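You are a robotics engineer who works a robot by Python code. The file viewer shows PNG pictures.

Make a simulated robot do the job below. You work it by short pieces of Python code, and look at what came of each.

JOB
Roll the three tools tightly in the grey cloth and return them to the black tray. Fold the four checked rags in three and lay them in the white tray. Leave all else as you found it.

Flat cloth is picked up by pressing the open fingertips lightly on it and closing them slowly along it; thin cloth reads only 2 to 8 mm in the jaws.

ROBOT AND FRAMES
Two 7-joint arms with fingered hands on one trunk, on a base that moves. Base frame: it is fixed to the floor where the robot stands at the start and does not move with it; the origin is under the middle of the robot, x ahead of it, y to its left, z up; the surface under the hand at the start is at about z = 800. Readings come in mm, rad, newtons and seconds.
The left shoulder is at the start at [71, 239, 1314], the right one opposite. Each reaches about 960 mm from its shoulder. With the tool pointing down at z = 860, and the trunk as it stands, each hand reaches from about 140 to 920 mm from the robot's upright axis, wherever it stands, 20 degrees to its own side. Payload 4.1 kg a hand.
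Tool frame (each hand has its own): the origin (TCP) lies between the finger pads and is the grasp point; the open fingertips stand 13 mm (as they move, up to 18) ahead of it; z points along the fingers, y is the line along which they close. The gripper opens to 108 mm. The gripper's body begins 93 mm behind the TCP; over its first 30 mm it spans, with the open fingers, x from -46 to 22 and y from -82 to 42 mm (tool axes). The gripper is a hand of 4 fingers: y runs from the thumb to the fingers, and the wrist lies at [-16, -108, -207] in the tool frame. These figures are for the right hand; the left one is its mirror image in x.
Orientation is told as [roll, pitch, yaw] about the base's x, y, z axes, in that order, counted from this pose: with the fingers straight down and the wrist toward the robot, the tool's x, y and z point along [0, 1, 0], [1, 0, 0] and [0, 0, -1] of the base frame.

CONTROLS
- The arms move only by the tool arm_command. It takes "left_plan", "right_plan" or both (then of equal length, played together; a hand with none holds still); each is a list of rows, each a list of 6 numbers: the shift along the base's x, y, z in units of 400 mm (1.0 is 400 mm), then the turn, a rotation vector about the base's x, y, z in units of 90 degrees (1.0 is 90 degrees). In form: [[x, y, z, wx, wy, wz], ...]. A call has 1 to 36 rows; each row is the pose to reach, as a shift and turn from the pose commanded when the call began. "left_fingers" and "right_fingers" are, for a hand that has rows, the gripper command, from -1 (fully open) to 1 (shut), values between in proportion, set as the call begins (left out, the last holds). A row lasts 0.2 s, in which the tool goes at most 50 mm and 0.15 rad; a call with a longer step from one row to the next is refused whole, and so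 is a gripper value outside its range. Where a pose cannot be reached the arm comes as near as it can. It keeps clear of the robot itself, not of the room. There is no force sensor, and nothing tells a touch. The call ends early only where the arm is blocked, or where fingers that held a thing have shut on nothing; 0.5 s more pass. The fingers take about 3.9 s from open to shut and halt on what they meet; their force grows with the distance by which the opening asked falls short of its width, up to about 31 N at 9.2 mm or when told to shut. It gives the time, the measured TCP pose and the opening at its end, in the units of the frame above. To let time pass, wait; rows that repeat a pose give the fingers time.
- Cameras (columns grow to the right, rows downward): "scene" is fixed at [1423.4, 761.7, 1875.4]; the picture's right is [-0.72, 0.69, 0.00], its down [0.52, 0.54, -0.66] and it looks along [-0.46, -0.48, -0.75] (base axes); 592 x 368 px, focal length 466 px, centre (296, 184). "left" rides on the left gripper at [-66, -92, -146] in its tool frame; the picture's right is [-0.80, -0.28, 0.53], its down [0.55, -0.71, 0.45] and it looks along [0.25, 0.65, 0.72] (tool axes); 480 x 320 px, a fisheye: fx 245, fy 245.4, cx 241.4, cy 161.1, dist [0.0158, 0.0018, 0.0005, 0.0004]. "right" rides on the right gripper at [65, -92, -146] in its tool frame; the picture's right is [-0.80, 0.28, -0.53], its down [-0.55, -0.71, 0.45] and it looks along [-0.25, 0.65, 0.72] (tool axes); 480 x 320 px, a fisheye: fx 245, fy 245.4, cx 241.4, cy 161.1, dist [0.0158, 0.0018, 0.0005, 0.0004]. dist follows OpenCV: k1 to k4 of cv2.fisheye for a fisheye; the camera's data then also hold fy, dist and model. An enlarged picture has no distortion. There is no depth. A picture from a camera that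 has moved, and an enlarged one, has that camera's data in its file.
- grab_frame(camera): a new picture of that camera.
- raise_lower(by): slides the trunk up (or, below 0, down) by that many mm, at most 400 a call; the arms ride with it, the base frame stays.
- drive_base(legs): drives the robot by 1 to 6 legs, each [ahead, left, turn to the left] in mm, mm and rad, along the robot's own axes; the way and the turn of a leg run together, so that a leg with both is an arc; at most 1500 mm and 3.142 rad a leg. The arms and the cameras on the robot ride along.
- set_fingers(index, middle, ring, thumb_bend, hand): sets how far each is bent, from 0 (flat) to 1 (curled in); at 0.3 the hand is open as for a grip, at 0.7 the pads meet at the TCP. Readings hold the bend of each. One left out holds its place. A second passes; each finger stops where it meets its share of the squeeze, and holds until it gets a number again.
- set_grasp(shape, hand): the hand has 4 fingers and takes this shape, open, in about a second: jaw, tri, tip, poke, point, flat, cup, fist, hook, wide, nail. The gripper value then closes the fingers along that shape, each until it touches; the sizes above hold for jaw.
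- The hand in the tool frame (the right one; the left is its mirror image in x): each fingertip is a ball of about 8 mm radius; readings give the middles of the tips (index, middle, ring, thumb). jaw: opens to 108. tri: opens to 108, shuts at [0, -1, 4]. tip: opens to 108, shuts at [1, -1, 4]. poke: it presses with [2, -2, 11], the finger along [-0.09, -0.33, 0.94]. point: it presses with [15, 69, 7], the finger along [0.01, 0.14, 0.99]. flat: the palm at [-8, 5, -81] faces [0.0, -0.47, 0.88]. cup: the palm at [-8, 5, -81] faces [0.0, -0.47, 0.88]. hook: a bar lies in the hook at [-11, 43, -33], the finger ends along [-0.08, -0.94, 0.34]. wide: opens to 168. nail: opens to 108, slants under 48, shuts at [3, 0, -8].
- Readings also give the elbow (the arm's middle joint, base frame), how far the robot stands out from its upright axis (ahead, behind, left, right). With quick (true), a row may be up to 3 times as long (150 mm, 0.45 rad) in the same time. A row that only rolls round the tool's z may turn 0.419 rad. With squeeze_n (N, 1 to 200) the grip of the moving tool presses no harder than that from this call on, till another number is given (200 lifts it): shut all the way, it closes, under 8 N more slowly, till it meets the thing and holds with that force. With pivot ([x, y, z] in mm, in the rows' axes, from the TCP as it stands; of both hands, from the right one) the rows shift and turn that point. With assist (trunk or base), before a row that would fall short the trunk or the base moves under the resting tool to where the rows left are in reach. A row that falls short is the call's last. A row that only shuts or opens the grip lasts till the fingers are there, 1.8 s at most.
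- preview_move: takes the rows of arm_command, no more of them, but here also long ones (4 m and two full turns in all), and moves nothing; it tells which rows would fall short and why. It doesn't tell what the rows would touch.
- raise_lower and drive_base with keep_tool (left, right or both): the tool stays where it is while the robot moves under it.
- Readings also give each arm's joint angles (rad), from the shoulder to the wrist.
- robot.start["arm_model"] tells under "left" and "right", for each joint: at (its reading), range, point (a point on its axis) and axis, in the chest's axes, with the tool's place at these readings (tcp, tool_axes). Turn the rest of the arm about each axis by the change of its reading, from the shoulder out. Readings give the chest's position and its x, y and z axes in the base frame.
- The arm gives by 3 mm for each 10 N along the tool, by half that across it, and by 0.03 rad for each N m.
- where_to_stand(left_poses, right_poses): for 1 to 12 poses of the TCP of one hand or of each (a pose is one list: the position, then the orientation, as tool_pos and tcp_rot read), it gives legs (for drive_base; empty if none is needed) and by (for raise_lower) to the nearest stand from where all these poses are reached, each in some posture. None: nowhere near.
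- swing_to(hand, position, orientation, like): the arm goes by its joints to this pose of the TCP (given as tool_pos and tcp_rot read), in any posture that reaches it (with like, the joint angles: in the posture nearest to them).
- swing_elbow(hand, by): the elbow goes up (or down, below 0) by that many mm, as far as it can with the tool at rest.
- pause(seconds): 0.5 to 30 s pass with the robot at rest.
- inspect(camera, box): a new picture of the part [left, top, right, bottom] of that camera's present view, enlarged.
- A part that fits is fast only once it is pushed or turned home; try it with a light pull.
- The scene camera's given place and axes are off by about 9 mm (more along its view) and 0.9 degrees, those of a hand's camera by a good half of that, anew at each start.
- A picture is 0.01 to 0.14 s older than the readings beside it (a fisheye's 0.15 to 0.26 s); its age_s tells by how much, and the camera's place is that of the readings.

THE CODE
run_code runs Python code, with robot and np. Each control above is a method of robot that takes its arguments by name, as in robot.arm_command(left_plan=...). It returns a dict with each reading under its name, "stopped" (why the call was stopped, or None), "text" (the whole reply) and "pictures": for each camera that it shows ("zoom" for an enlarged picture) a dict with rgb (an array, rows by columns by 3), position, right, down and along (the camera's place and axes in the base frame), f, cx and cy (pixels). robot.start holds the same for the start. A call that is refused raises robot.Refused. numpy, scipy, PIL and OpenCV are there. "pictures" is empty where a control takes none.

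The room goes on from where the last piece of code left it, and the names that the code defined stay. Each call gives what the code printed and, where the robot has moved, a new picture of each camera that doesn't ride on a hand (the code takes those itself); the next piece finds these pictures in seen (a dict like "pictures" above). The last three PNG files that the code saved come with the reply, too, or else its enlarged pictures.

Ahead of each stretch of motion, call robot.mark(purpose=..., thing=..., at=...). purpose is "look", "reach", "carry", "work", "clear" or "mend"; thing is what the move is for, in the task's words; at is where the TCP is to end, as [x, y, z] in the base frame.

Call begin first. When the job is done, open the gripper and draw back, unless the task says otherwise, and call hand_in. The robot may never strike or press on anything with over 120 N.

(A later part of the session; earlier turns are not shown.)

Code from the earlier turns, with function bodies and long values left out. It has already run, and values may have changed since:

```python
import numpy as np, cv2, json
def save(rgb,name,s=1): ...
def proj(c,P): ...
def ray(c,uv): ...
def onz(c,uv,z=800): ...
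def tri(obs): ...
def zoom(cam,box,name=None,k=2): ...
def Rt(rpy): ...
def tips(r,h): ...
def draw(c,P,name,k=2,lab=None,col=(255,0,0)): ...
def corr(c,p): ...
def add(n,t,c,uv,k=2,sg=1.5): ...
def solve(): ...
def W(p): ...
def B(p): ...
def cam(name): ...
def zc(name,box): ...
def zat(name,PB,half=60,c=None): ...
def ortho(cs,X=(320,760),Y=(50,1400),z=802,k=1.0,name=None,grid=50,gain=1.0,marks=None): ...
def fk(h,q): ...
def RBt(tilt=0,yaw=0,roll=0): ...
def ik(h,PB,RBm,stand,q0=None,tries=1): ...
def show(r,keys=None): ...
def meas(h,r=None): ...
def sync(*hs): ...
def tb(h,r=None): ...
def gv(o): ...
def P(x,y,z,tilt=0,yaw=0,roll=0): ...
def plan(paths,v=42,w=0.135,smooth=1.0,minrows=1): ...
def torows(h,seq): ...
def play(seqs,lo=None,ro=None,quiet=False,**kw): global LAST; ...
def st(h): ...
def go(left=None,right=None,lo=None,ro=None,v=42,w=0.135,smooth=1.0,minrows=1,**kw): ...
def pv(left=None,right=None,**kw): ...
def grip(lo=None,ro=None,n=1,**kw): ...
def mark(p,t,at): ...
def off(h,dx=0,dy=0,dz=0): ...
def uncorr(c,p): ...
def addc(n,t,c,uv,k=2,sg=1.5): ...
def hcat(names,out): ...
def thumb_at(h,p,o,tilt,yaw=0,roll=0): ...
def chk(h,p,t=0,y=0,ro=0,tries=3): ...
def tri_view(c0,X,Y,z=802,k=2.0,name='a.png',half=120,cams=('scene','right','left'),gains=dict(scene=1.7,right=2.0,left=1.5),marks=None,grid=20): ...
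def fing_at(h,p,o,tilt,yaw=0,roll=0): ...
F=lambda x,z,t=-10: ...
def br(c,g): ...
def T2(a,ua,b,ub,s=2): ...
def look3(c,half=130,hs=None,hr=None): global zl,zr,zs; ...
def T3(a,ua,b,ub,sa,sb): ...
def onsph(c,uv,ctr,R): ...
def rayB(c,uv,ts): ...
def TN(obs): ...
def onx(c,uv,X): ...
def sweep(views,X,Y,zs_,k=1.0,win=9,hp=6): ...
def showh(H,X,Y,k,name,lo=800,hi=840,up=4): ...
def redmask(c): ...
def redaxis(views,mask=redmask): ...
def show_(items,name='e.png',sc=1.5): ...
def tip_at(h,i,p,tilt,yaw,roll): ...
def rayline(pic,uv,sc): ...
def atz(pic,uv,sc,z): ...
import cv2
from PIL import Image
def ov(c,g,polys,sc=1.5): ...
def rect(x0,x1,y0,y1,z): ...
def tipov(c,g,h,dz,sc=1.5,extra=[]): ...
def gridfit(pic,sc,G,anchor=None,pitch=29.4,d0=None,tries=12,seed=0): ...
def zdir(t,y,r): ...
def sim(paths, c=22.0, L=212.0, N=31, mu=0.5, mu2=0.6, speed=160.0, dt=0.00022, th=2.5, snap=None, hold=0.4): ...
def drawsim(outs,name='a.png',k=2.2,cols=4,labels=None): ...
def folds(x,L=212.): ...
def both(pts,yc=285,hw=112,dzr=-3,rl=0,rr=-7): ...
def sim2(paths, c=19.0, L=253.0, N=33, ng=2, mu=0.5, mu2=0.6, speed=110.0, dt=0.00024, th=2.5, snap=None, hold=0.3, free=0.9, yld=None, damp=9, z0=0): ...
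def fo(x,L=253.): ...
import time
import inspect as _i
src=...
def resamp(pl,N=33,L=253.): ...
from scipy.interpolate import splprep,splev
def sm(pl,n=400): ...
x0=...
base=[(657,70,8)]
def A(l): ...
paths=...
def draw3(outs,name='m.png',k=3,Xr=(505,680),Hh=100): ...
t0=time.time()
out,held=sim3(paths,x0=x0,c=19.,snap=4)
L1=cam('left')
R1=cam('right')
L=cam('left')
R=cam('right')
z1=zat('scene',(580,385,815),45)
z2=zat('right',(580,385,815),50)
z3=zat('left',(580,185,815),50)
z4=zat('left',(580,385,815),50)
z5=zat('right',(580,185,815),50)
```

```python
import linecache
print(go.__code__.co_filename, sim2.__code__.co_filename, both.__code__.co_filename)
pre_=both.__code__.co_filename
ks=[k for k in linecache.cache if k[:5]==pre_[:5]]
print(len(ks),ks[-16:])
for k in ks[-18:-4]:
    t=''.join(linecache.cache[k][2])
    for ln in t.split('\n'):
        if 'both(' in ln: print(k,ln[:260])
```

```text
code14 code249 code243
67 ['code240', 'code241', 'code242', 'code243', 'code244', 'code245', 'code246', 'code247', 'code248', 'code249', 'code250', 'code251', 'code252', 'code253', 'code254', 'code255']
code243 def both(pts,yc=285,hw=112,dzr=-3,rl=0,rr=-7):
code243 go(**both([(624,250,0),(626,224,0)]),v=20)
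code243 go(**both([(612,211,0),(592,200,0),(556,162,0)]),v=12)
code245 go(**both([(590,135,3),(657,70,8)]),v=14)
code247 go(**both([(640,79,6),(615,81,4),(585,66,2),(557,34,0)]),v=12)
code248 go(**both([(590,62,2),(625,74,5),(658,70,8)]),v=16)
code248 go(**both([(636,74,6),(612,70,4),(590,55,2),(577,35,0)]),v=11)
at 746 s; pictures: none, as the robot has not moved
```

```python
def sim4(paths,N=14,c=19.,law=1.,kc_=3.,L=253.,sp=16.,mu=0.6,mu2=0.6,th=2.5,speed=90.,dt=4e-4,damp=12.,pre=0.2,hold=0.25,free=0.9,x0=None,marks=None,fr=0.):
    """paths: list of (x,h,tilt) arrays (timed by length, all end together); c,law,kc_,fr per batch. law 1: torque ~ sin, 0: linear"""
    nb=len(paths); ds=L/(N-1); g=9810.; m=np.full(N,ds); m[[0,-1]]/=2; m=m[None,:,None]
    b_=lambda a:np.broadcast_to(np.asarray(a,float),(nb,))[:,None]
    Bn=g*b_(c)**3; law=b_(law); kc_=b_(kc_); fr=b_(fr); EA=0.12*ds*ds/dt**2
    S=[np.r_[0,np.cumsum(np.linalg.norm(np.diff(p[:,:2],axis=0),axis=1)+0.3*np.abs(np.diff(p[:,2]))+1e-6)] for p in paths]
    T=max(s[-1] for s in S)/speed+hold+pre; n=int(T/dt); n2=int(free/dt); ts=np.arange(n)*dt
    H=np.stack([np.stack([np.interp((ts-pre)*speed,s,p[:,k]) for k in (0,1,2)],1) for s,p in zip(S,paths)],1)
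    x=np.zeros((nb,N,2)); x[:,:,0]=H[0][:,None,0]; x[:,:,1]=H[0][:,None,1]+sp-(N-1-np.arange(N))*ds
    if x0 is not None: x[:]=x0
    v=np.zeros_like(x); kc=0.15*ds/dt**2
    js=N-2-int(sp//ds); fa=1-(sp%ds)/ds      # pinch point on segment js
    ii=np.arange(N)[:,None]; jj=np.arange(N-1)[None,:]; far=(ii!=jj)&(ii!=jj+1)
    mk=[] if marks is None else [int((S[0][i]/speed+pre)/dt) for i in marks]
    out=[]; I=J=Bi=np.array([],int); ap=np.zeros((nb,N-2)); aprev=None
    for it in range(n+n2):
        e=x[:,1:]-x[:,:-1]; l=np.sqrt((e*e).sum(2)); t=e/l[...,None]
        f=np.zeros_like(x); f[...,1]-=m[...,0]*g
        fs=(EA*(l/ds-1)+0.08*ds/dt*((v[:,1:]-v[:,:-1])*t).sum(2))[...,None]*t; f[:,:-1]+=fs; f[:,1:]-=fs
        a=np.arctan2(t[:,:-1,0]*t[:,1:,1]-t[:,:-1,1]*t[:,1:,0],(t[:,:-1]*t[:,1:]).sum(2))
        if aprev is not None: a=aprev+(a-aprev+np.pi)%(2*np.pi)-np.pi
        da=0 if aprev is None else a-aprev; aprev=a
        ap=np.clip(ap+3*da,-fr,fr)
        M=Bn*(law*np.sin(a)+(1-law)*a+ap)/ds
        nr=np.stack([-t[...,1],t[...,0]],2)/l[...,None]
        Q=np.zeros((nb,N-1)); Q[:,:-1]+=M; Q[:,1:]-=M
        if it<n:
            tl=np.radians(H[it][:,2]); u=np.stack([-np.sin(tl),np.cos(tl)],1)
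            er=np.arctan2(t[:,js,0]*u[:,1]-t[:,js,1]*u[:,0],(t[:,js]*u).sum(1)); Q[:,js]+=(kc_*Bn)[:,0]*er/ds
        fq=Q[...,None]*nr; f[:,1:]+=fq; f[:,:-1]-=fq
        if it%25==0:
            d=x[:,:,None]-x[:,None,:-1]; s=np.clip((d*t[:,None]).sum(3),0,ds); D=np.linalg.norm(d-s[...,None]*t[:,None],axis=3)
            Bi,I,J=np.nonzero((D<th+3)&far)
        if len(I):
            p=x[Bi,I]; a0=x[Bi,J]; tt_=t[Bi,J]; s=np.clip(((p-a0)*tt_).sum(1)/l[Bi,J],0,1)
            d=p-(a0+s[:,None]*e[Bi,J]); dn=np.sqrt((d*d).sum(1))+1e-9; pen=np.maximum(th-dn,0); nn=d/dn[:,None]
            vr=v[Bi,I]-((1-s)[:,None]*v[Bi,J]+s[:,None]*v[Bi,J+1]); vt=(vr*tt_).sum(1)
            fn=0.3*kc*pen; ft=-np.sign(vt)*np.minimum(mu2*fn,np.abs(vt)*ds/dt*0.1)
            F_=fn[:,None]*nn+ft[:,None]*tt_
            np.add.at(f,(Bi,I),F_); np.add.at(f,(Bi,J),-(1-s)[:,None]*F_); np.add.at(f,(Bi,J+1),-s[:,None]*F_)
        f-=damp*m*v; v+=dt*f/m
        hit=(x[...,1]+dt*v[...,1])<0
        dv=np.where(hit,-x[...,1]/dt-v[...,1],0); v[...,1]+=dv
        v[...,0]-=np.sign(v[...,0])*np.minimum(np.abs(v[...,0]),mu*np.maximum(dv,0))
        if it<n:
            w0,w1=(1-fa)/m[0,js,0],fa/m[0,js+1,0]; pp=(1-fa)*(x[:,js]+dt*v[:,js])+fa*(x[:,js+1]+dt*v[:,js+1])
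            lam=(H[it][:,:2]-pp)/dt/((1-fa)*w0+fa*w1); v[:,js]+=w0*lam; v[:,js+1]+=w1*lam
        x+=dt*v
        if it in mk or it==n-1: out.append(x.copy())
    out.append(x.copy()); return out
hist=A([(618,250,0),(624,250,0),(626,224,0),(612,211,0),(592,200,0),(556,162,0),(590,135,3),(657,70,8),(640,79,6),(615,81,4),(585,66,2),(557,34,0),(590,62,2),(625,74,5),(658,70,8),(636,74,6),(612,70,4),(590,55,2),(577,35,0)])
def jstart(N,X=592,h=200,xe=619,L=253.,sp=16.):
    pl=sm([(xe,0),(xe-12,0.),(xe-23,4),(X-1,18),(X-2,50),(X,120),(X,h),(X,h+sp)]); s=np.r_[0,np.cumsum(np.linalg.norm(np.diff(pl,axis=0),axis=1))]
    t=np.linspace(s[-1]-L,s[-1],N); o=np.stack([np.interp(t,s,pl[:,k]) for k in (0,1)],1); o[:,0]+=np.maximum(-t,0); o[:,1]=np.maximum(o[:,1],0); return o
def feats(x):
    X=x[:,0]; N=len(X); i1=np.argmin(X[:int(N*0.5)]); i2=i1+np.argmax(X[i1:int(N*0.85)])
    return X[0],X[i1],X[i2],X[-1],i1*253/(N-1),i2*253/(N-1)
t0=time.time()
for N in (14,):
    par=[(c,law,k) for c in (14,19,24) for law in (1,) for k in (0.5,1.5,4)]
    out=sim4([hist[4:]]*len(par),N=N,c=[p[0] for p in par],law=[p[1] for p in par],kc_=[p[2] for p in par],x0=jstart(N),marks=[3,7],speed=120)
    for b,p in enumerate(par): print(N,p,[np.round(feats(o[b])[:4]).astype(int).tolist() for o in out])
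    draw3(out)
print(time.time()-t0)
```

```text
14 (14, 1, 0.5) [[640, 542, 630, 666], [641, 544, 614, 545], [642, 544, 622, 572], [642, 544, 622, 544]]
14 (14, 1, 1.5) [[640, 543, 630, 664], [642, 544, 612, 548], [642, 545, 622, 573], [642, 545, 622, 545]]
14 (14, 1, 4) [[641, 543, 631, 661], [642, 545, 611, 553], [643, 546, 624, 574], [643, 546, 624, 546]]
14 (19, 1, 0.5) [[640, 542, 630, 665], [641, 544, 615, 545], [642, 544, 622, 573], [639, 542, 619, 542]]
14 (19, 1, 1.5) [[640, 543, 631, 662], [642, 545, 614, 549], [642, 545, 623, 574], [640, 543, 621, 544]]
14 (19, 1, 4) [[641, 544, 632, 659], [643, 546, 613, 553], [643, 546, 624, 575], [643, 546, 624, 546]]
14 (24, 1, 0.5) [[639, 542, 630, 665], [642, 544, 616, 545], [642, 545, 622, 564], [642, 544, 622, 545]]
14 (24, 1, 1.5) [[640, 543, 631, 661], [643, 545, 615, 549], [643, 546, 623, 574], [640, 543, 621, 544]]
14 (24, 1, 4) [[642, 544, 633, 658], [644, 546, 614, 553], [644, 547, 624, 575], [641, 544, 622, 545]]
3.225558280944824
at 746 s; pictures: m.png
```

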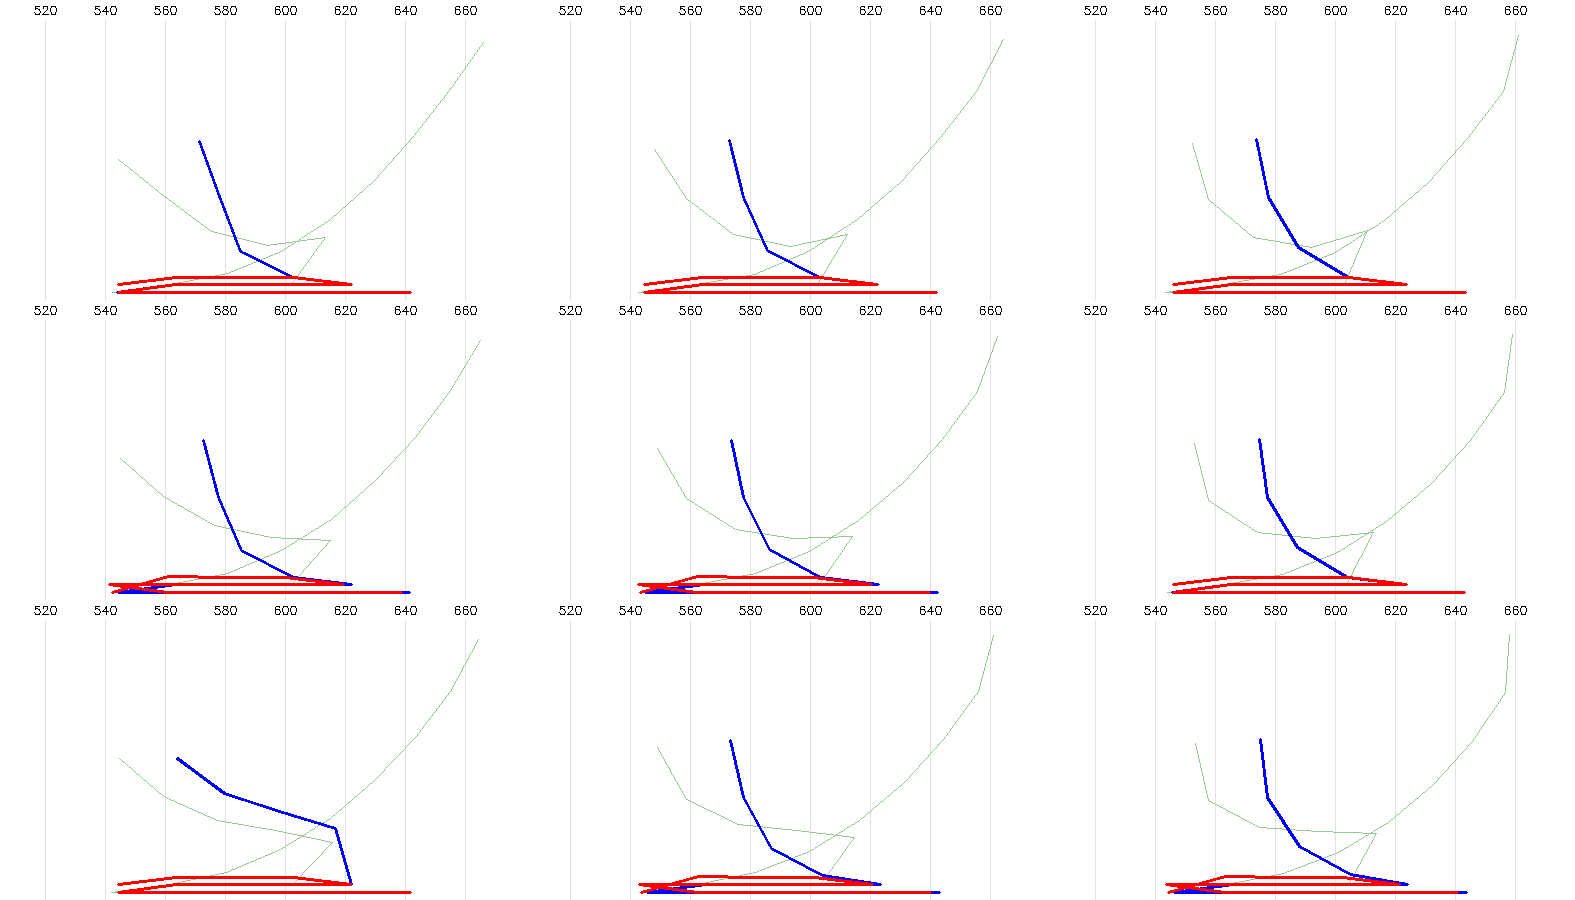

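```python
print(z2['rgb'].shape,z3['rgb'].shape,z4['rgb'].shape,z5['rgb'].shape)
sc2=576/z2['rgb'].shape[0]; sc4=768/z4['rgb'].shape[0]
ox2=714; ox3=1294
ptsL={'fold1':((715,303),(292,527)),'fold3':((825,218),(192,396)),'free':((990,183),(160,218)),'fold2':((1000,175),(138,228)),'bottom':((1057,203),(172,187)),
 'x00':((988,213),(198,247)),'x01':((1078,301),(333,213)),'x02':((1163,380),(472,168)),'x03':((1245,446),(617,108)),'s2a':((775,316),(308,478)),'s2b':((922,395),(450,403)),'s2c':((1058,461),(590,316))}
for k,(a,b) in ptsL.items(): print(k,T3(z2,(a[0]-ox2,a[1]),z4,b,sc2,sc4))
ptsR={'free':((1602,197),(1319,270)),'foldA':((1663,233),(1298,366)),'foldB':((1628,330),(1160,397)),'fold1':((1800,297),(1278,537)),'fold2':((1578,163),(1410,258)),'bottom':((1530,167),(1418,232)),'x0':((1624,214),(1298,303)),'x1':((1512,292),(1170,245)),'x2':((1437,345),(1083,215)),'x3':((1346,392),(957,132))}
for k,(a,b) in ptsR.items(): print('R',k,T3(z3,(a[0]-ox3,a[1]),z5,(b[0]-772,b[1]),sc2,sc4))
```

```text
(480, 480, 3) (480, 480, 3) (480, 480, 3) (480, 480, 3)
fold1 (array([545.8, 403.2, 819.4]), 0.1)
fold3 (array([574.5, 410.7, 821.2]), 0.4)
free (array([604.1, 398.4, 831.5]), 2.3)
fold2 (array([614.1, 408.9, 815.2]), 0.9)
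bottom (array([620.4, 399. , 809.8]), 1.6)
x00 (array([598.8, 395.7, 824. ]), 1.3)
x01 (array([594.1, 368.3, 817.3]), 0.9)
x02 (array([590.1, 340. , 812.2]), 1.1)
x03 (array([585.9, 310.8, 813.5]), 1.2)
s2a (array([551.1, 396.7, 818.1]), 1.3)
s2b (array([551.6, 366.2, 818.5]), 1.1)
s2c (array([554.4, 336.6, 816.6]), 1.1)
R free (array([579.5, 189.5, 858.4]), 0.4)
R foldA (array([570. , 178.8, 840.4]), 0.9)
R foldB (array([558. , 194.2, 822.5]), 0.7)
R fold1 (array([550.3, 155.2, 807.2]), 0.3)
R fold2 (array([606.4, 163.5, 825.8]), 0.1)
R bottom (array([625.5, 155.8, 800.9]), 0.3)
R x0 (array([573.4, 189.4, 856.3]), 0.6)
R x1 (array([576.7, 211. , 838.5]), 0.5)
R x2 (array([582.7, 224.1, 812.8]), 0.9)
R x3 (array([584.2, 252.2, 810.6]), 1.0)
at 746 s; pictures: none, as the robot has not moved
```

```python
def zstart(N,s1=81.,xe=620,hand=(657,70),L=253.):
    ds=L/(N-1); n1=int(round(s1/ds)); x=np.zeros((N,2)); xf=544
    x[:n1+1,0]=xf+(n1-np.arange(n1+1))*ds
    rem=(N-1-n1)*ds
    best=None
    for xl in np.arange(575,660,1.):
        pl=np.vstack([[(xf,0),(xf+8,3.5),(xf+20,4)],[(xl,4)],[hand],[(hand[0]-1,hand[1]+16)]])
        s=np.r_[0,np.cumsum(np.linalg.norm(np.diff(pl,axis=0),axis=1))]
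        if best is None or abs(s[-1]-rem-2)<best[0]: best=(abs(s[-1]-rem-2),pl,s)
    _,pl,s=best; t=np.linspace(0,s[-1],N-n1); x[n1:]=np.stack([np.interp(t,s,pl[:,k]) for k in (0,1)],1); return x
t0=time.time()
for N,nm in ((14,'m.png'),(17,'n.png'),(26,'o.png')):
    par=[(c,law,k) for c in (13,19) for law in (1,0.7,0.3) for k in (4,)]
    out=sim4([hist[14:]]*len(par),N=N,c=[p[0] for p in par],law=[p[1] for p in par],kc_=[p[2] for p in par],x0=zstart(N),marks=[2],speed=70,dt=4e-4 if N<20 else 2e-4)
    for b,p in enumerate(par): print(N,p,[np.round(feats(o[b])).astype(int).tolist() for o in out[-2:]])
    draw3(out,nm)
print(time.time()-t0)
```

```text
14 (13, 1, 4) [[622, 544, 622, 579, 78, 156], [622, 544, 622, 602, 78, 156]]
14 (13, 0.7, 4) [[622, 544, 622, 579, 78, 156], [622, 544, 622, 602, 78, 156]]
14 (13, 0.3, 4) [[622, 544, 622, 579, 78, 156], [622, 544, 622, 602, 78, 156]]
14 (19, 1, 4) [[622, 544, 632, 573, 78, 175], [623, 545, 642, 565, 78, 175]]
14 (19, 0.7, 4) [[622, 544, 632, 573, 78, 175], [623, 545, 641, 564, 78, 175]]
14 (19, 0.3, 4) [[622, 544, 632, 573, 78, 175], [621, 543, 640, 564, 78, 175]]
17 (13, 1, 4) [[623, 544, 623, 563, 79, 158], [623, 544, 623, 528, 79, 158]]
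17 (13, 0.7, 4) [[623, 544, 623, 568, 79, 158], [623, 544, 623, 528, 79, 158]]
17 (13, 0.3, 4) [[623, 544, 623, 570, 79, 158], [623, 544, 623, 528, 79, 158]]
17 (19, 1, 4) [[623, 544, 625, 572, 79, 174], [624, 545, 639, 560, 79, 174]]
17 (19, 0.7, 4) [[623, 544, 627, 571, 79, 174], [624, 545, 639, 560, 79, 174]]
17 (19, 0.3, 4) [[623, 544, 625, 570, 79, 174], [623, 544, 634, 563, 79, 174]]
26 (13, 1, 4) [[625, 545, 625, 579, 81, 162], [625, 545, 625, 575, 81, 162]]
26 (13, 0.7, 4) [[625, 544, 625, 578, 81, 162], [625, 544, 625, 535, 81, 162]]
26 (13, 0.3, 4) [[625, 546, 625, 577, 81, 162], [625, 544, 625, 538, 81, 162]]
26 (19, 1, 4) [[626, 545, 632, 575, 81, 172], [626, 545, 635, 555, 81, 172]]
26 (19, 0.7, 4) [[625, 546, 629, 575, 81, 172], [625, 545, 634, 565, 81, 172]]
26 (19, 0.3, 4) [[625, 547, 628, 575, 81, 172], [625, 547, 642, 583, 81, 182]]
5.499472618103027
at 746 s; pictures: m.png, n.png, o.png
```

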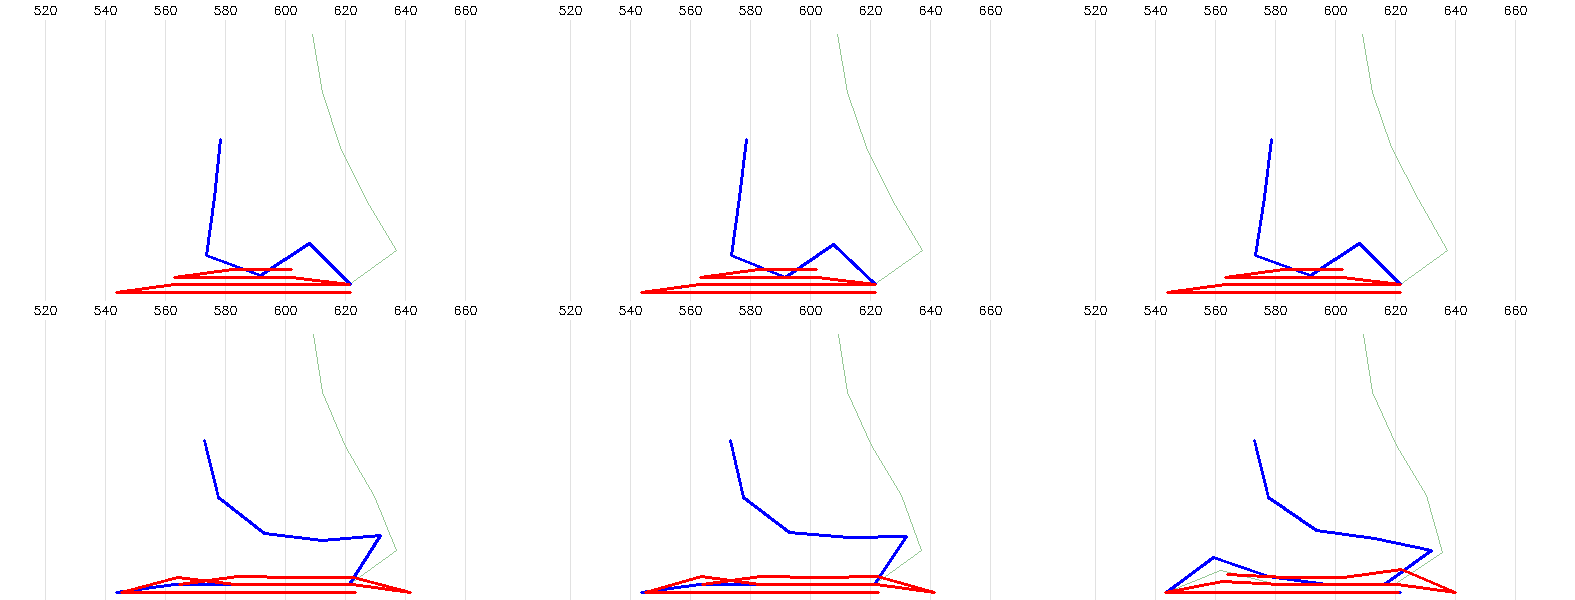

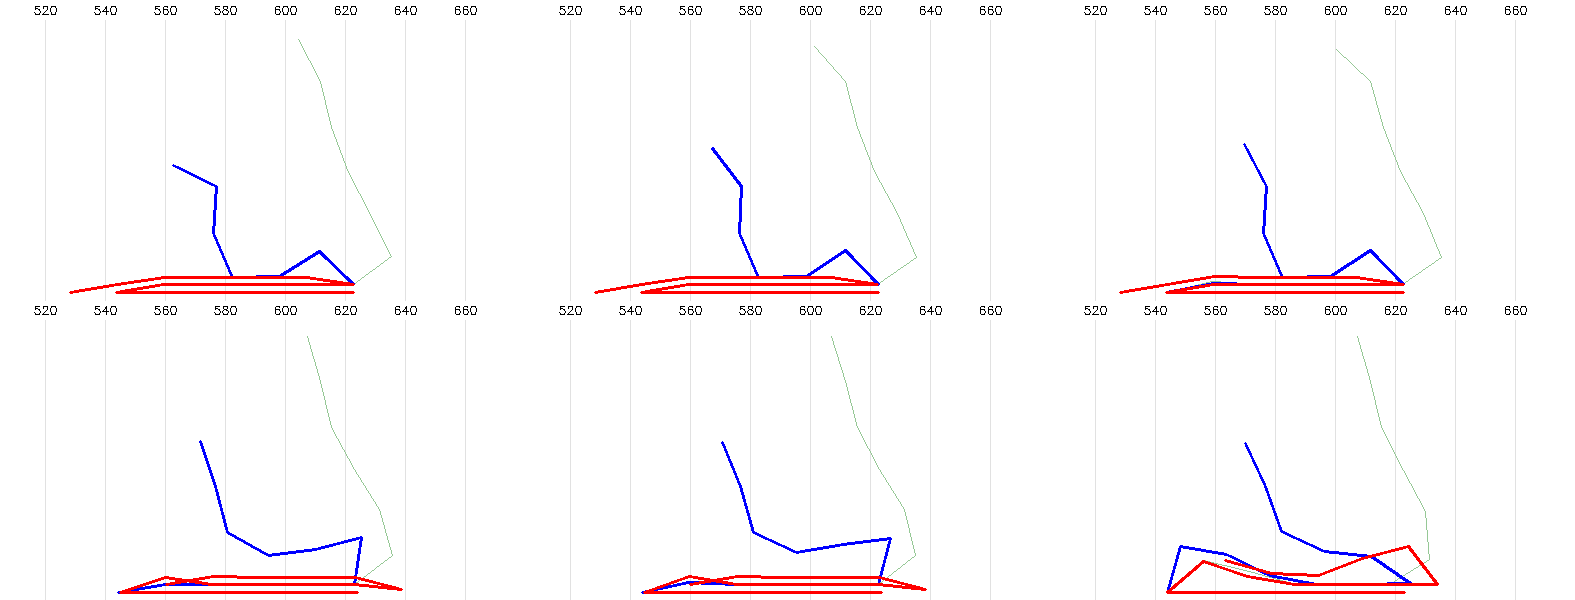

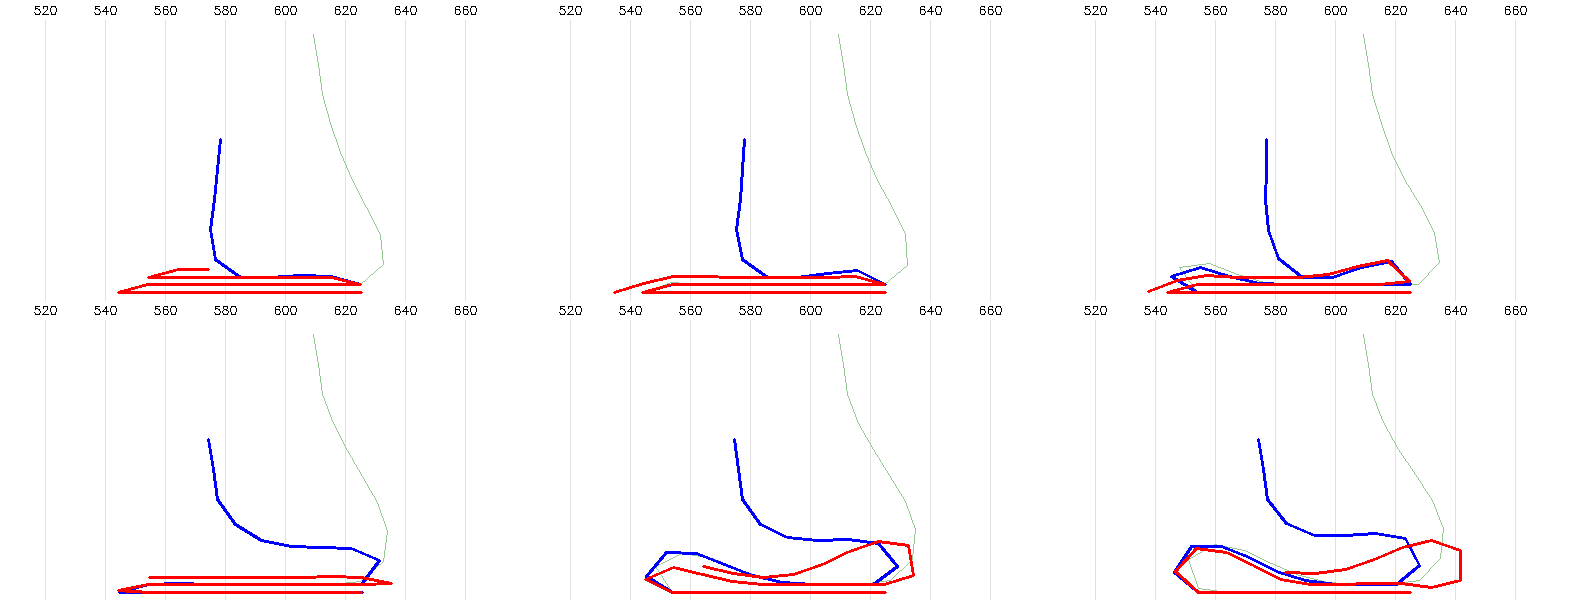

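```python
mark('mend','yellow checked rag',(576,192,846))
r=go(right=[P(577,186,895,0,0,-14),P(576,191,868,0,0,-18)],ro=30,v=25)
R=cam('right'); zl=zat('left',(578,190,845),45); zr=zat('right',(578,190,845),45); zs=zat('scene',(578,190,845),45)
show_([(zl,1.7),(zr,2.3),(zs,1.8)],'e.png',1.2)
```

```text
t747.7 right [576.4 190.6 869.2] err [ 0.4 -0.4  1.2] tilt -0.0 yaw 0.2 roll -17.6 open 28.8 tips [[597.6, 198.0, 863.0], [600.3, 181.1, 866.1], [599.6, 163.4, 878.0], [554.0, 188.5, 865.9]]
at 748 s; pictures: scene, e.png
```

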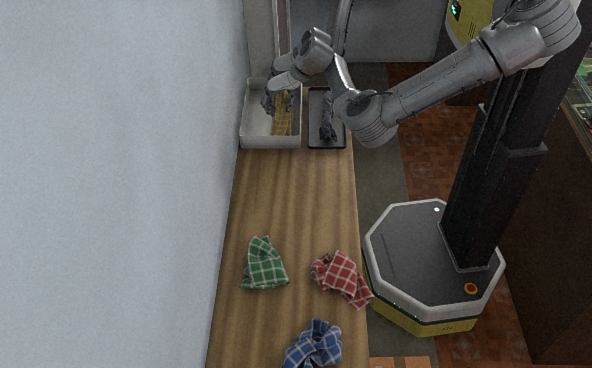

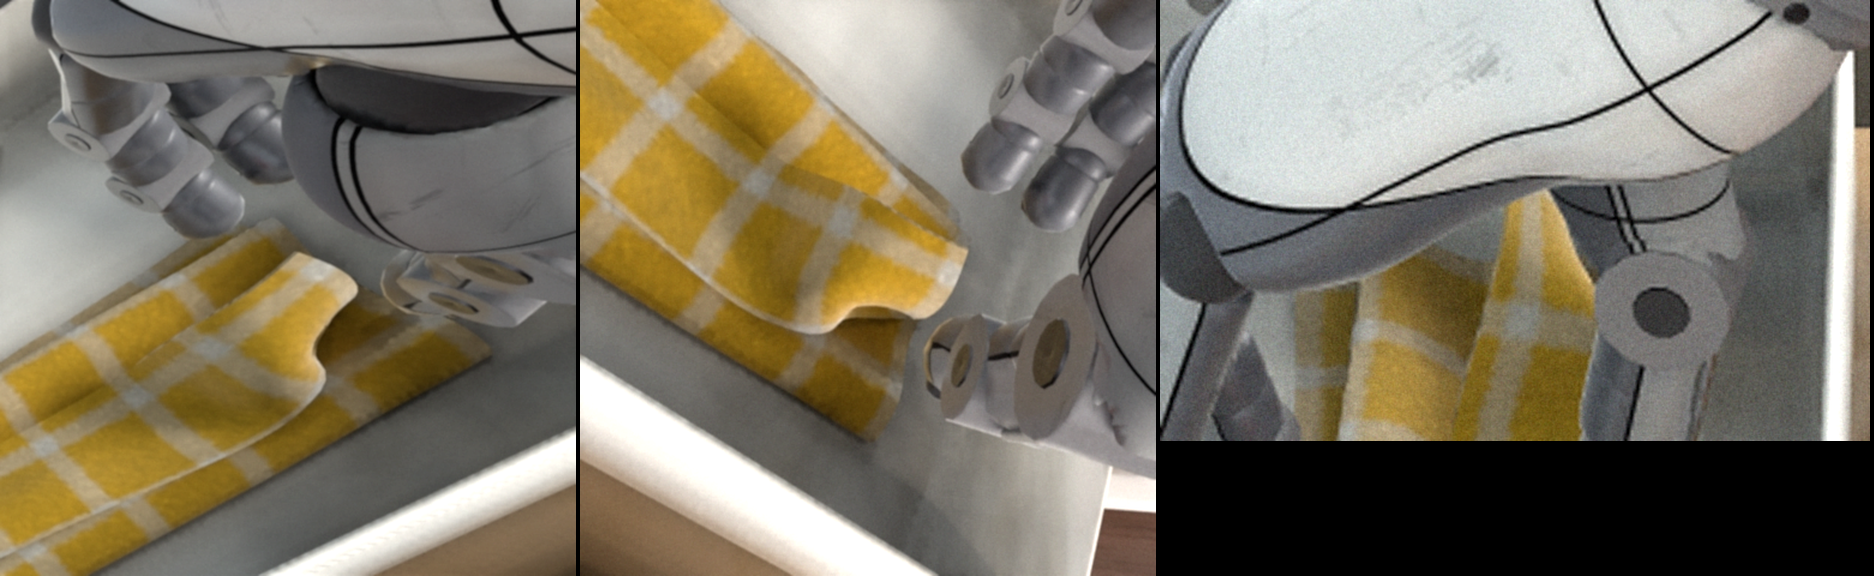

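```python
s=1.2
for k,(a,b) in {'free':((297,253),(388,249)),'A':((357,288),(355,319)),'B':((324,378),(240,333)),'x0':((322,272),(369,276)),'x1':((207,350),(263,217)),'x2':((133,398),(177,182)),'x3':((43,447),(85,105))}.items():
    print(k,T3(zl,a,zr,b,s,s))
print('x1 scene',TN([(zl,(207,350),s),(zr,(263,217),s),(zs,(1520-1160,325),1.2)]))
```

```text
free (array([579.9, 189.2, 856.2]), 0.5)
A (array([570.1, 178.9, 840.3]), 0.2)
B (array([562.5, 187.7, 811.4]), 0.6)
x0 (array([574.4, 187.2, 851. ]), 0.6)
x1 (array([575.5, 212.4, 838.4]), 0.2)
x2 (array([584.1, 222.9, 809.5]), 0.1)
x3 (array([584.5, 252.1, 808.7]), 0.0)
x1 scene (array([576.8, 211.1, 835.9]), array([0.4, 0.3, 0.1]))
at 748 s; pictures: none, as the robot has not moved
```

```python
r=go(right=[P(575,191,845,0,0,-18)],v=20)
r=grip(ro=0,squeeze_n=11)
zl=zat('left',(578,190,845),45)
r=go(right=[P(582,180,862,0,0,-12),P(590,170,872,0,0,-6)],v=12)
L=cam('left'); R=cam('right')
show_([(L,1.6),(R,2.2),(zl,1.7)],'e.png',1.4)
z2=zat('right',(590,385,825),45); z4=zat('left',(590,385,825),45); zs=zat('scene',(590,370,825),45)
show_([(z2,2.3),(z4,1.6),(zs,1.8)],'f.png',1.2)
```

```text
t748.6 right [575.6 190.6 845.9] err [ 0.6 -0.4  0.9] tilt -0.0 yaw 0.2 roll -17.6 open 28.8 tips [[596.8, 198.0, 839.7], [599.4, 181.1, 842.8], [598.8, 163.4, 854.7], [553.2, 188.5, 842.6]]
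t750.9 right [575.7 191.  845.9] err [ 0.7 -0.   0.9] tilt -0.0 yaw 0.2 roll -17.5 open 0.0 tips [[578.5, 197.4, 838.6], [576.5, 181.5, 843.4], [576.4, 164.2, 853.7], [567.1, 190.3, 841.9]]
t752.4 right [590.4 169.8 873.1] err [ 0.4 -0.2  1.1] tilt 0.3 yaw 0.3 roll -5.5 open 0.0 tips [[593.3, 177.6, 867.3], [591.3, 161.1, 868.7], [591.3, 142.0, 875.2], [581.9, 170.0, 869.0]]
at 753 s; pictures: scene, f.png
```

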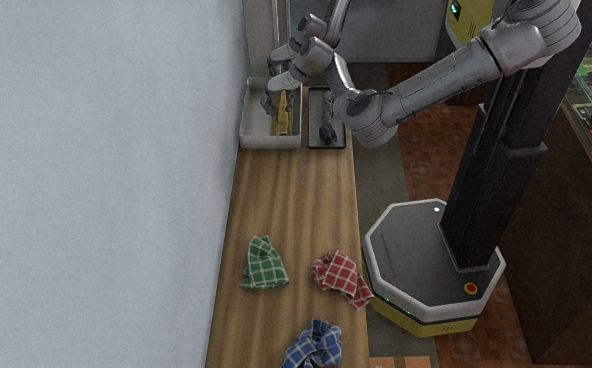

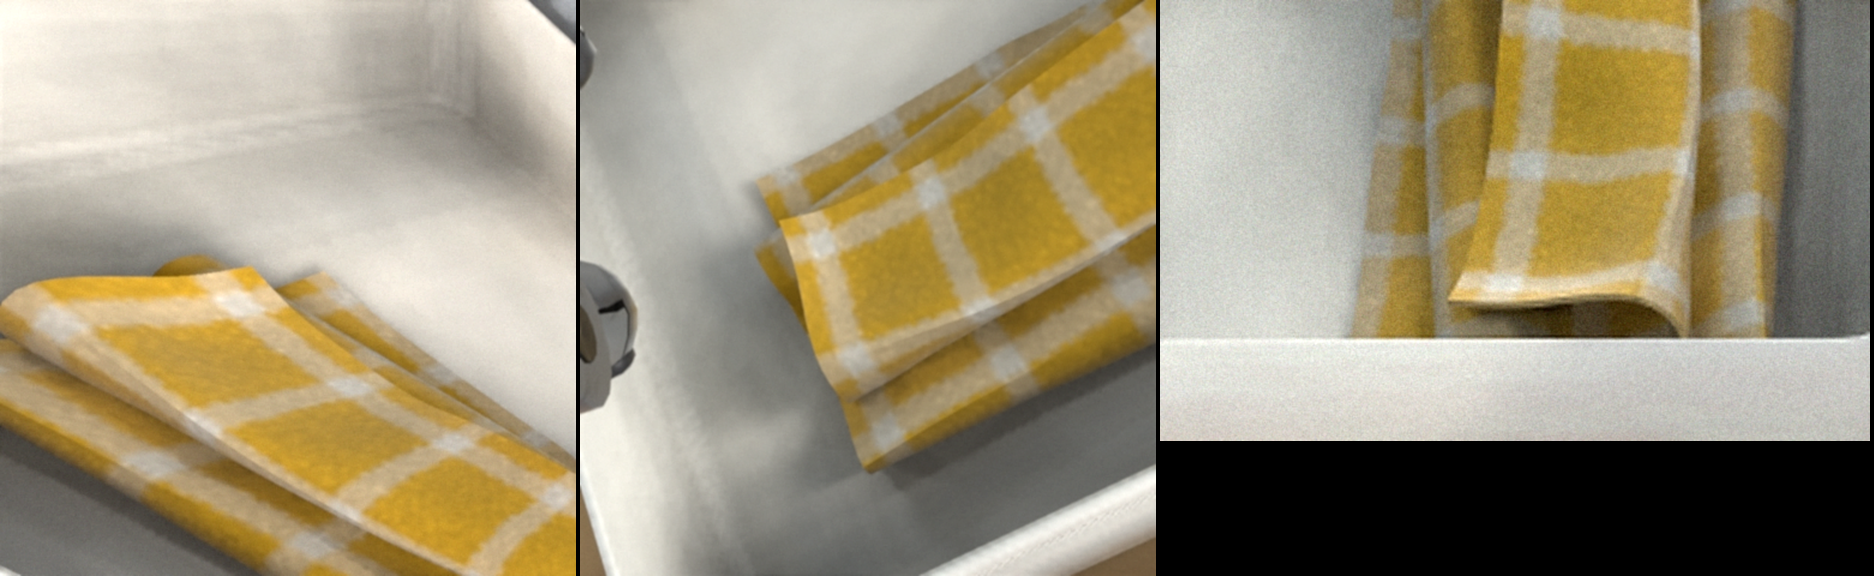

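```python
show_([(L,1.6),(R,2.2)],'g.png',2)
s=1.2
for k,(a,b,c) in {'free':((250,268),(200,221),(290,300)),'x00':((238,303),(240,243),(345,288)),'x10':((58,322),(270,360),(500,275)),'x01':((350,386),(351,189),(368,167)),'x02':((455,440),(452,125),(385,22))}.items():
    print(k,TN([(z2,a,s),(z4,b,s),(zs,c,1.2)]))
for k,(a,b) in {'fold2':((205,256),(177,250)),'bottom':((322,273),(174,182)),'fold3':((0,302),(268,402)),'s2b':((158,462),(430,366))}.items(): print(k,T3(z2,a,z4,b,s,s))
```

```text
free (array([601.2, 390.1, 822.8]), array([0.5, 0.3, 0.2]))
x00 (array([592.4, 384.4, 820.7]), array([0.3, 0.4, 0.2]))
x10 (array([564.4, 388. , 826.5]), array([0.7, 0.6, 0.5]))
x01 (array([589.6, 355.4, 823. ]), array([0.6, 0.6, 0.1]))
x02 (array([587.7, 328.3, 832.9]), array([0.3, 0.3, 0.1]))
fold2 (array([599.9, 400. , 817.3]), 0.5)
bottom (array([621.4, 395.9, 806.4]), 0.4)
fold3 (array([558.8, 392.7, 827.8]), 2.1)
s2b (array([551.7, 360.1, 818.1]), 0.6)
at 753 s; pictures: g.png
```

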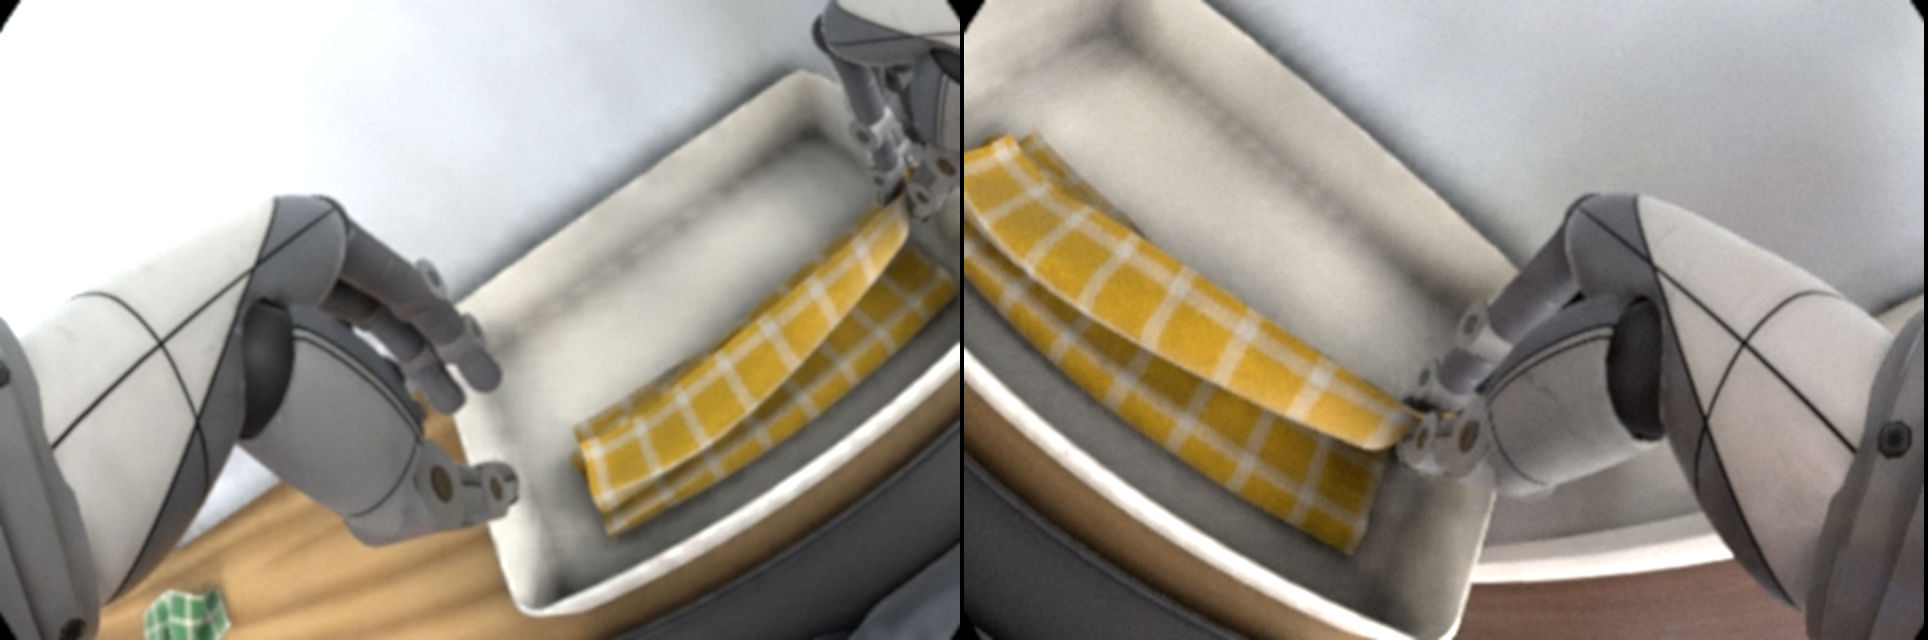

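```python
print(chk('left',(590,338,836),-25,-20,0), chk('left',(568,385,838),-15,-10,0))
kw=dict(right=[P(580,172,874,7,10,-6),P(570,174,874,15,18,-6)],left=[P(586,365,915,-12,-10,0),P(592,340,875,-25,-20,0)])
print(pv(**kw))
mark('mend','yellow checked rag',(592,340,875))
r=go(**kw,lo=40,v=20)
L=cam('left'); R=cam('right')
z2=zat('right',(590,350,830),55); z4=zat('left',(590,350,830),55); zs=zat('scene',(590,350,830),55)
show_([(L,1.6),(R,2.2)],'a.png',2)
show_([(z2,2.3),(z4,1.6),(zs,1.8)],'b.png',1.2)
```

```text
left (590, 338, 836) -25 -20 0 [ 1.21 -0.38 -1.82  0.41  1.46 -0.85  0.67] err 13.4 margin 0.02 elbow [ 321.  540. 1230.] wrist [ 572.  366. 1074.]
   left (568, 385, 838) -15 -10 0 [ 0.96 -0.05 -1.48  1.05  0.61 -1.06  1.19] err 0.0 margin 0.36 elbow [ 327.  672. 1168.] wrist [ 521.  410. 1066.]
None None
every row is in reach
left fingertips at the last pose, as now bent (base frame): [[658.0, -198.0, 862.0], [675.0, -191.0, 862.0], [692.0, -185.0, 866.0], [651.0, -158.0, 882.0]]
right fingertips at the last pose, as now bent (base frame): [[534.0, -276.0, 870.0], [524.0, -290.0, 871.0], [514.0, -305.0, 878.0], [520.0, -276.0, 869.0]]
None
t755.3 left [591.1 341.1 876.2] err [-0.9  1.1  1.2] tilt -24.4 yaw -19.2 roll 0.2 open 39.6 tips [[610.5, 325.2, 861.4], [616.7, 341.8, 861.9], [624.0, 358.7, 864.8], [566.2, 351.6, 883.9]]
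t755.3 right [570.5 174.1 874.6] err [0.5 0.1 0.6] tilt 14.9 yaw 18.2 roll -5.8 open 0.0 tips [[572.2, 182.8, 869.7], [575.0, 166.3, 870.6], [579.3, 147.7, 876.9], [563.5, 172.0, 868.5]]
at 755 s; pictures: scene, a.png, b.png
```

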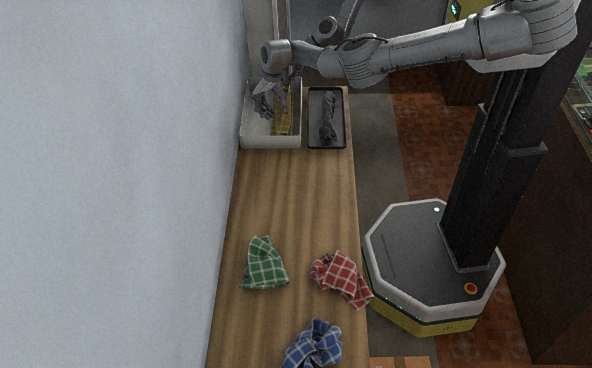

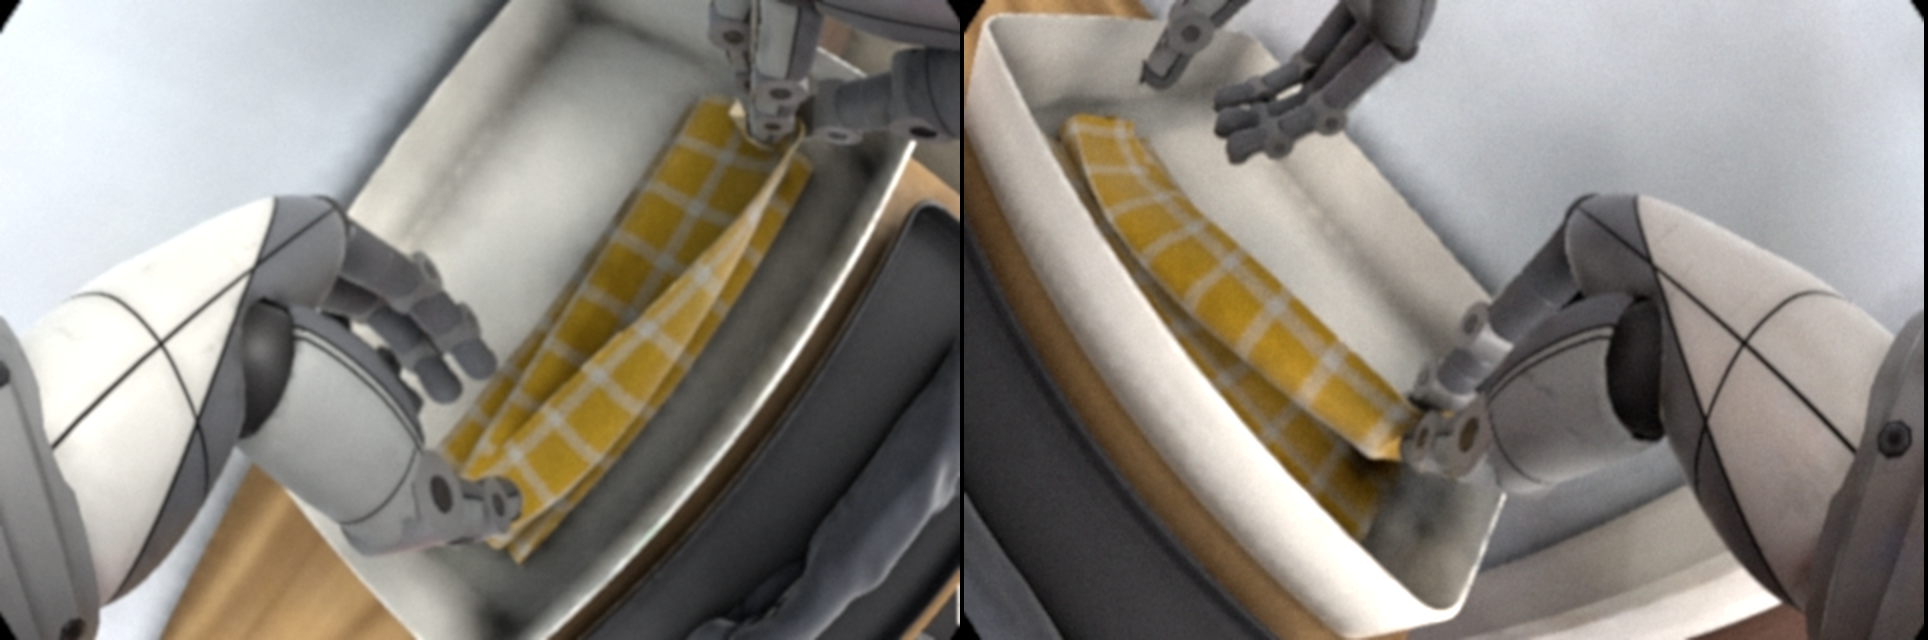

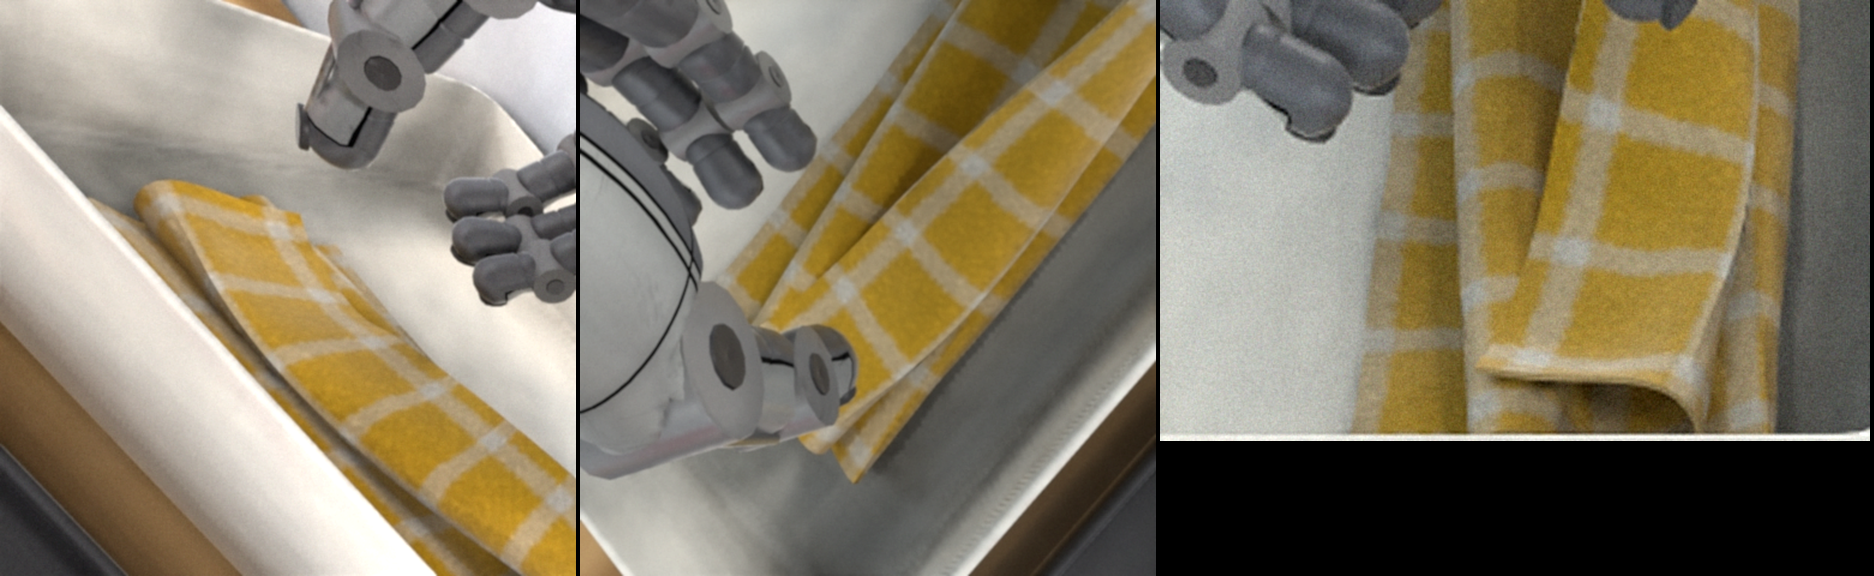

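```python
s=1.2
print('x00',T3(z2,(285,226),zs,(375,360),s,s),'free',T3(z2,(301,213),zs,(318,367),s,s))
for k,(a,b,c) in {'x01':((320,298),(267,292),(412,252)),'x02':((372,338),(325,235),(445,115))}.items():
    print(k,TN([(z2,a,s),(z4,b,s),(zs,c,1.2)]))
print('x03',T3(z2,(435,390),z4,(392,165),s,s),'x04',T3(z2,(497,438),z4,(476,92),s,s))
print('third layer',T3(z4,(215,282),zs,(312,298),s,s),T3(z4,(262,200),zs,(308,185),s,s),T3(z4,(315,116),zs,(302,72),s,s))
print(robot.start.keys() if 0 else '', r['text'][-900:] if isinstance(r,dict) else r)
print(pv(left=[P(586,336,836,-22,-18,0),P(566,345,836,-18,-12,0),P(564,378,838,-10,-5,0)]))
```

```text
x00 (array([587.5, 383.5, 826.1]), 0.9) free (array([596.4, 388.2, 828.1]), 0.1)
x01 (array([581.2, 354.7, 824.3]), array([0.5, 0.6, 0.8]))
x02 (array([576.7, 328.5, 833.9]), array([0.2, 0.2, 0.2]))
x03 (array([573.4, 300.4, 842.4]), 0.2) x04 (array([567.2, 273.1, 854.2]), 0.2)
third layer (array([597.3, 364.7, 822.5]), 1.9) (array([600.5, 335.2, 823.1]), 1.1) (array([603.4, 304.8, 823.4]), 1.1)
  [9.0, 27.7, 3.2], [27.4, 27.7, 0.1], [1.7, -27.8, 4.2]]
left_joint angles: [1.201, -0.236, -1.545, 0.705, 1.122, -1.025, 0.812]
left_elbow: [661.0, 168.0, 1234.0]
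right_tool_pos: [526.5, -280.3, 874.6]
right_tcp_rot: [-0.101, -0.26, -0.468]
right_opening: 0.0
right_shape: jaw
right_bend: [0.69, 0.71, 0.72, 0.7]
right_fingertips: [[8.3, 2.9, 5.0], [-8.3, 0.8, 5.2], [-27.9, 0.7, 0.6], [0.6, -8.6, 4.0]]
right_joint angles: [0.328, 1.206, -1.264, 1.738, -0.586, -0.593, 1.881]
right_elbow: [117.0, -225.0, 1246.0]
left joints allow a turn about the tool's z of: [0.349, 0.0]
right joints allow a turn about the tool's z of: [1.571, -3.491]
trunk travel left (down, up): [-901.0, 39.0]
robot x, y, heading: [317.1, 347.8, -0.625]
stands out: [670.0, 290.0, 320.0, 660.0]
chest position: [319.5, 339.5, 1393.6]
chest axes: [[0.8121, -0.5835, -0.0036], [0.5835, 0.8121, 0.0025], [0.0015, -0.0042, 1.0]]
every row is in reach
left fingertips at the last pose, as now bent (base frame): [[678.0, -157.0, 831.0], [691.0, -144.0, 831.0], [705.0, -134.0, 835.0], [650.0, -108.0, 841.0]]
None
at 755 s; pictures: scene
```

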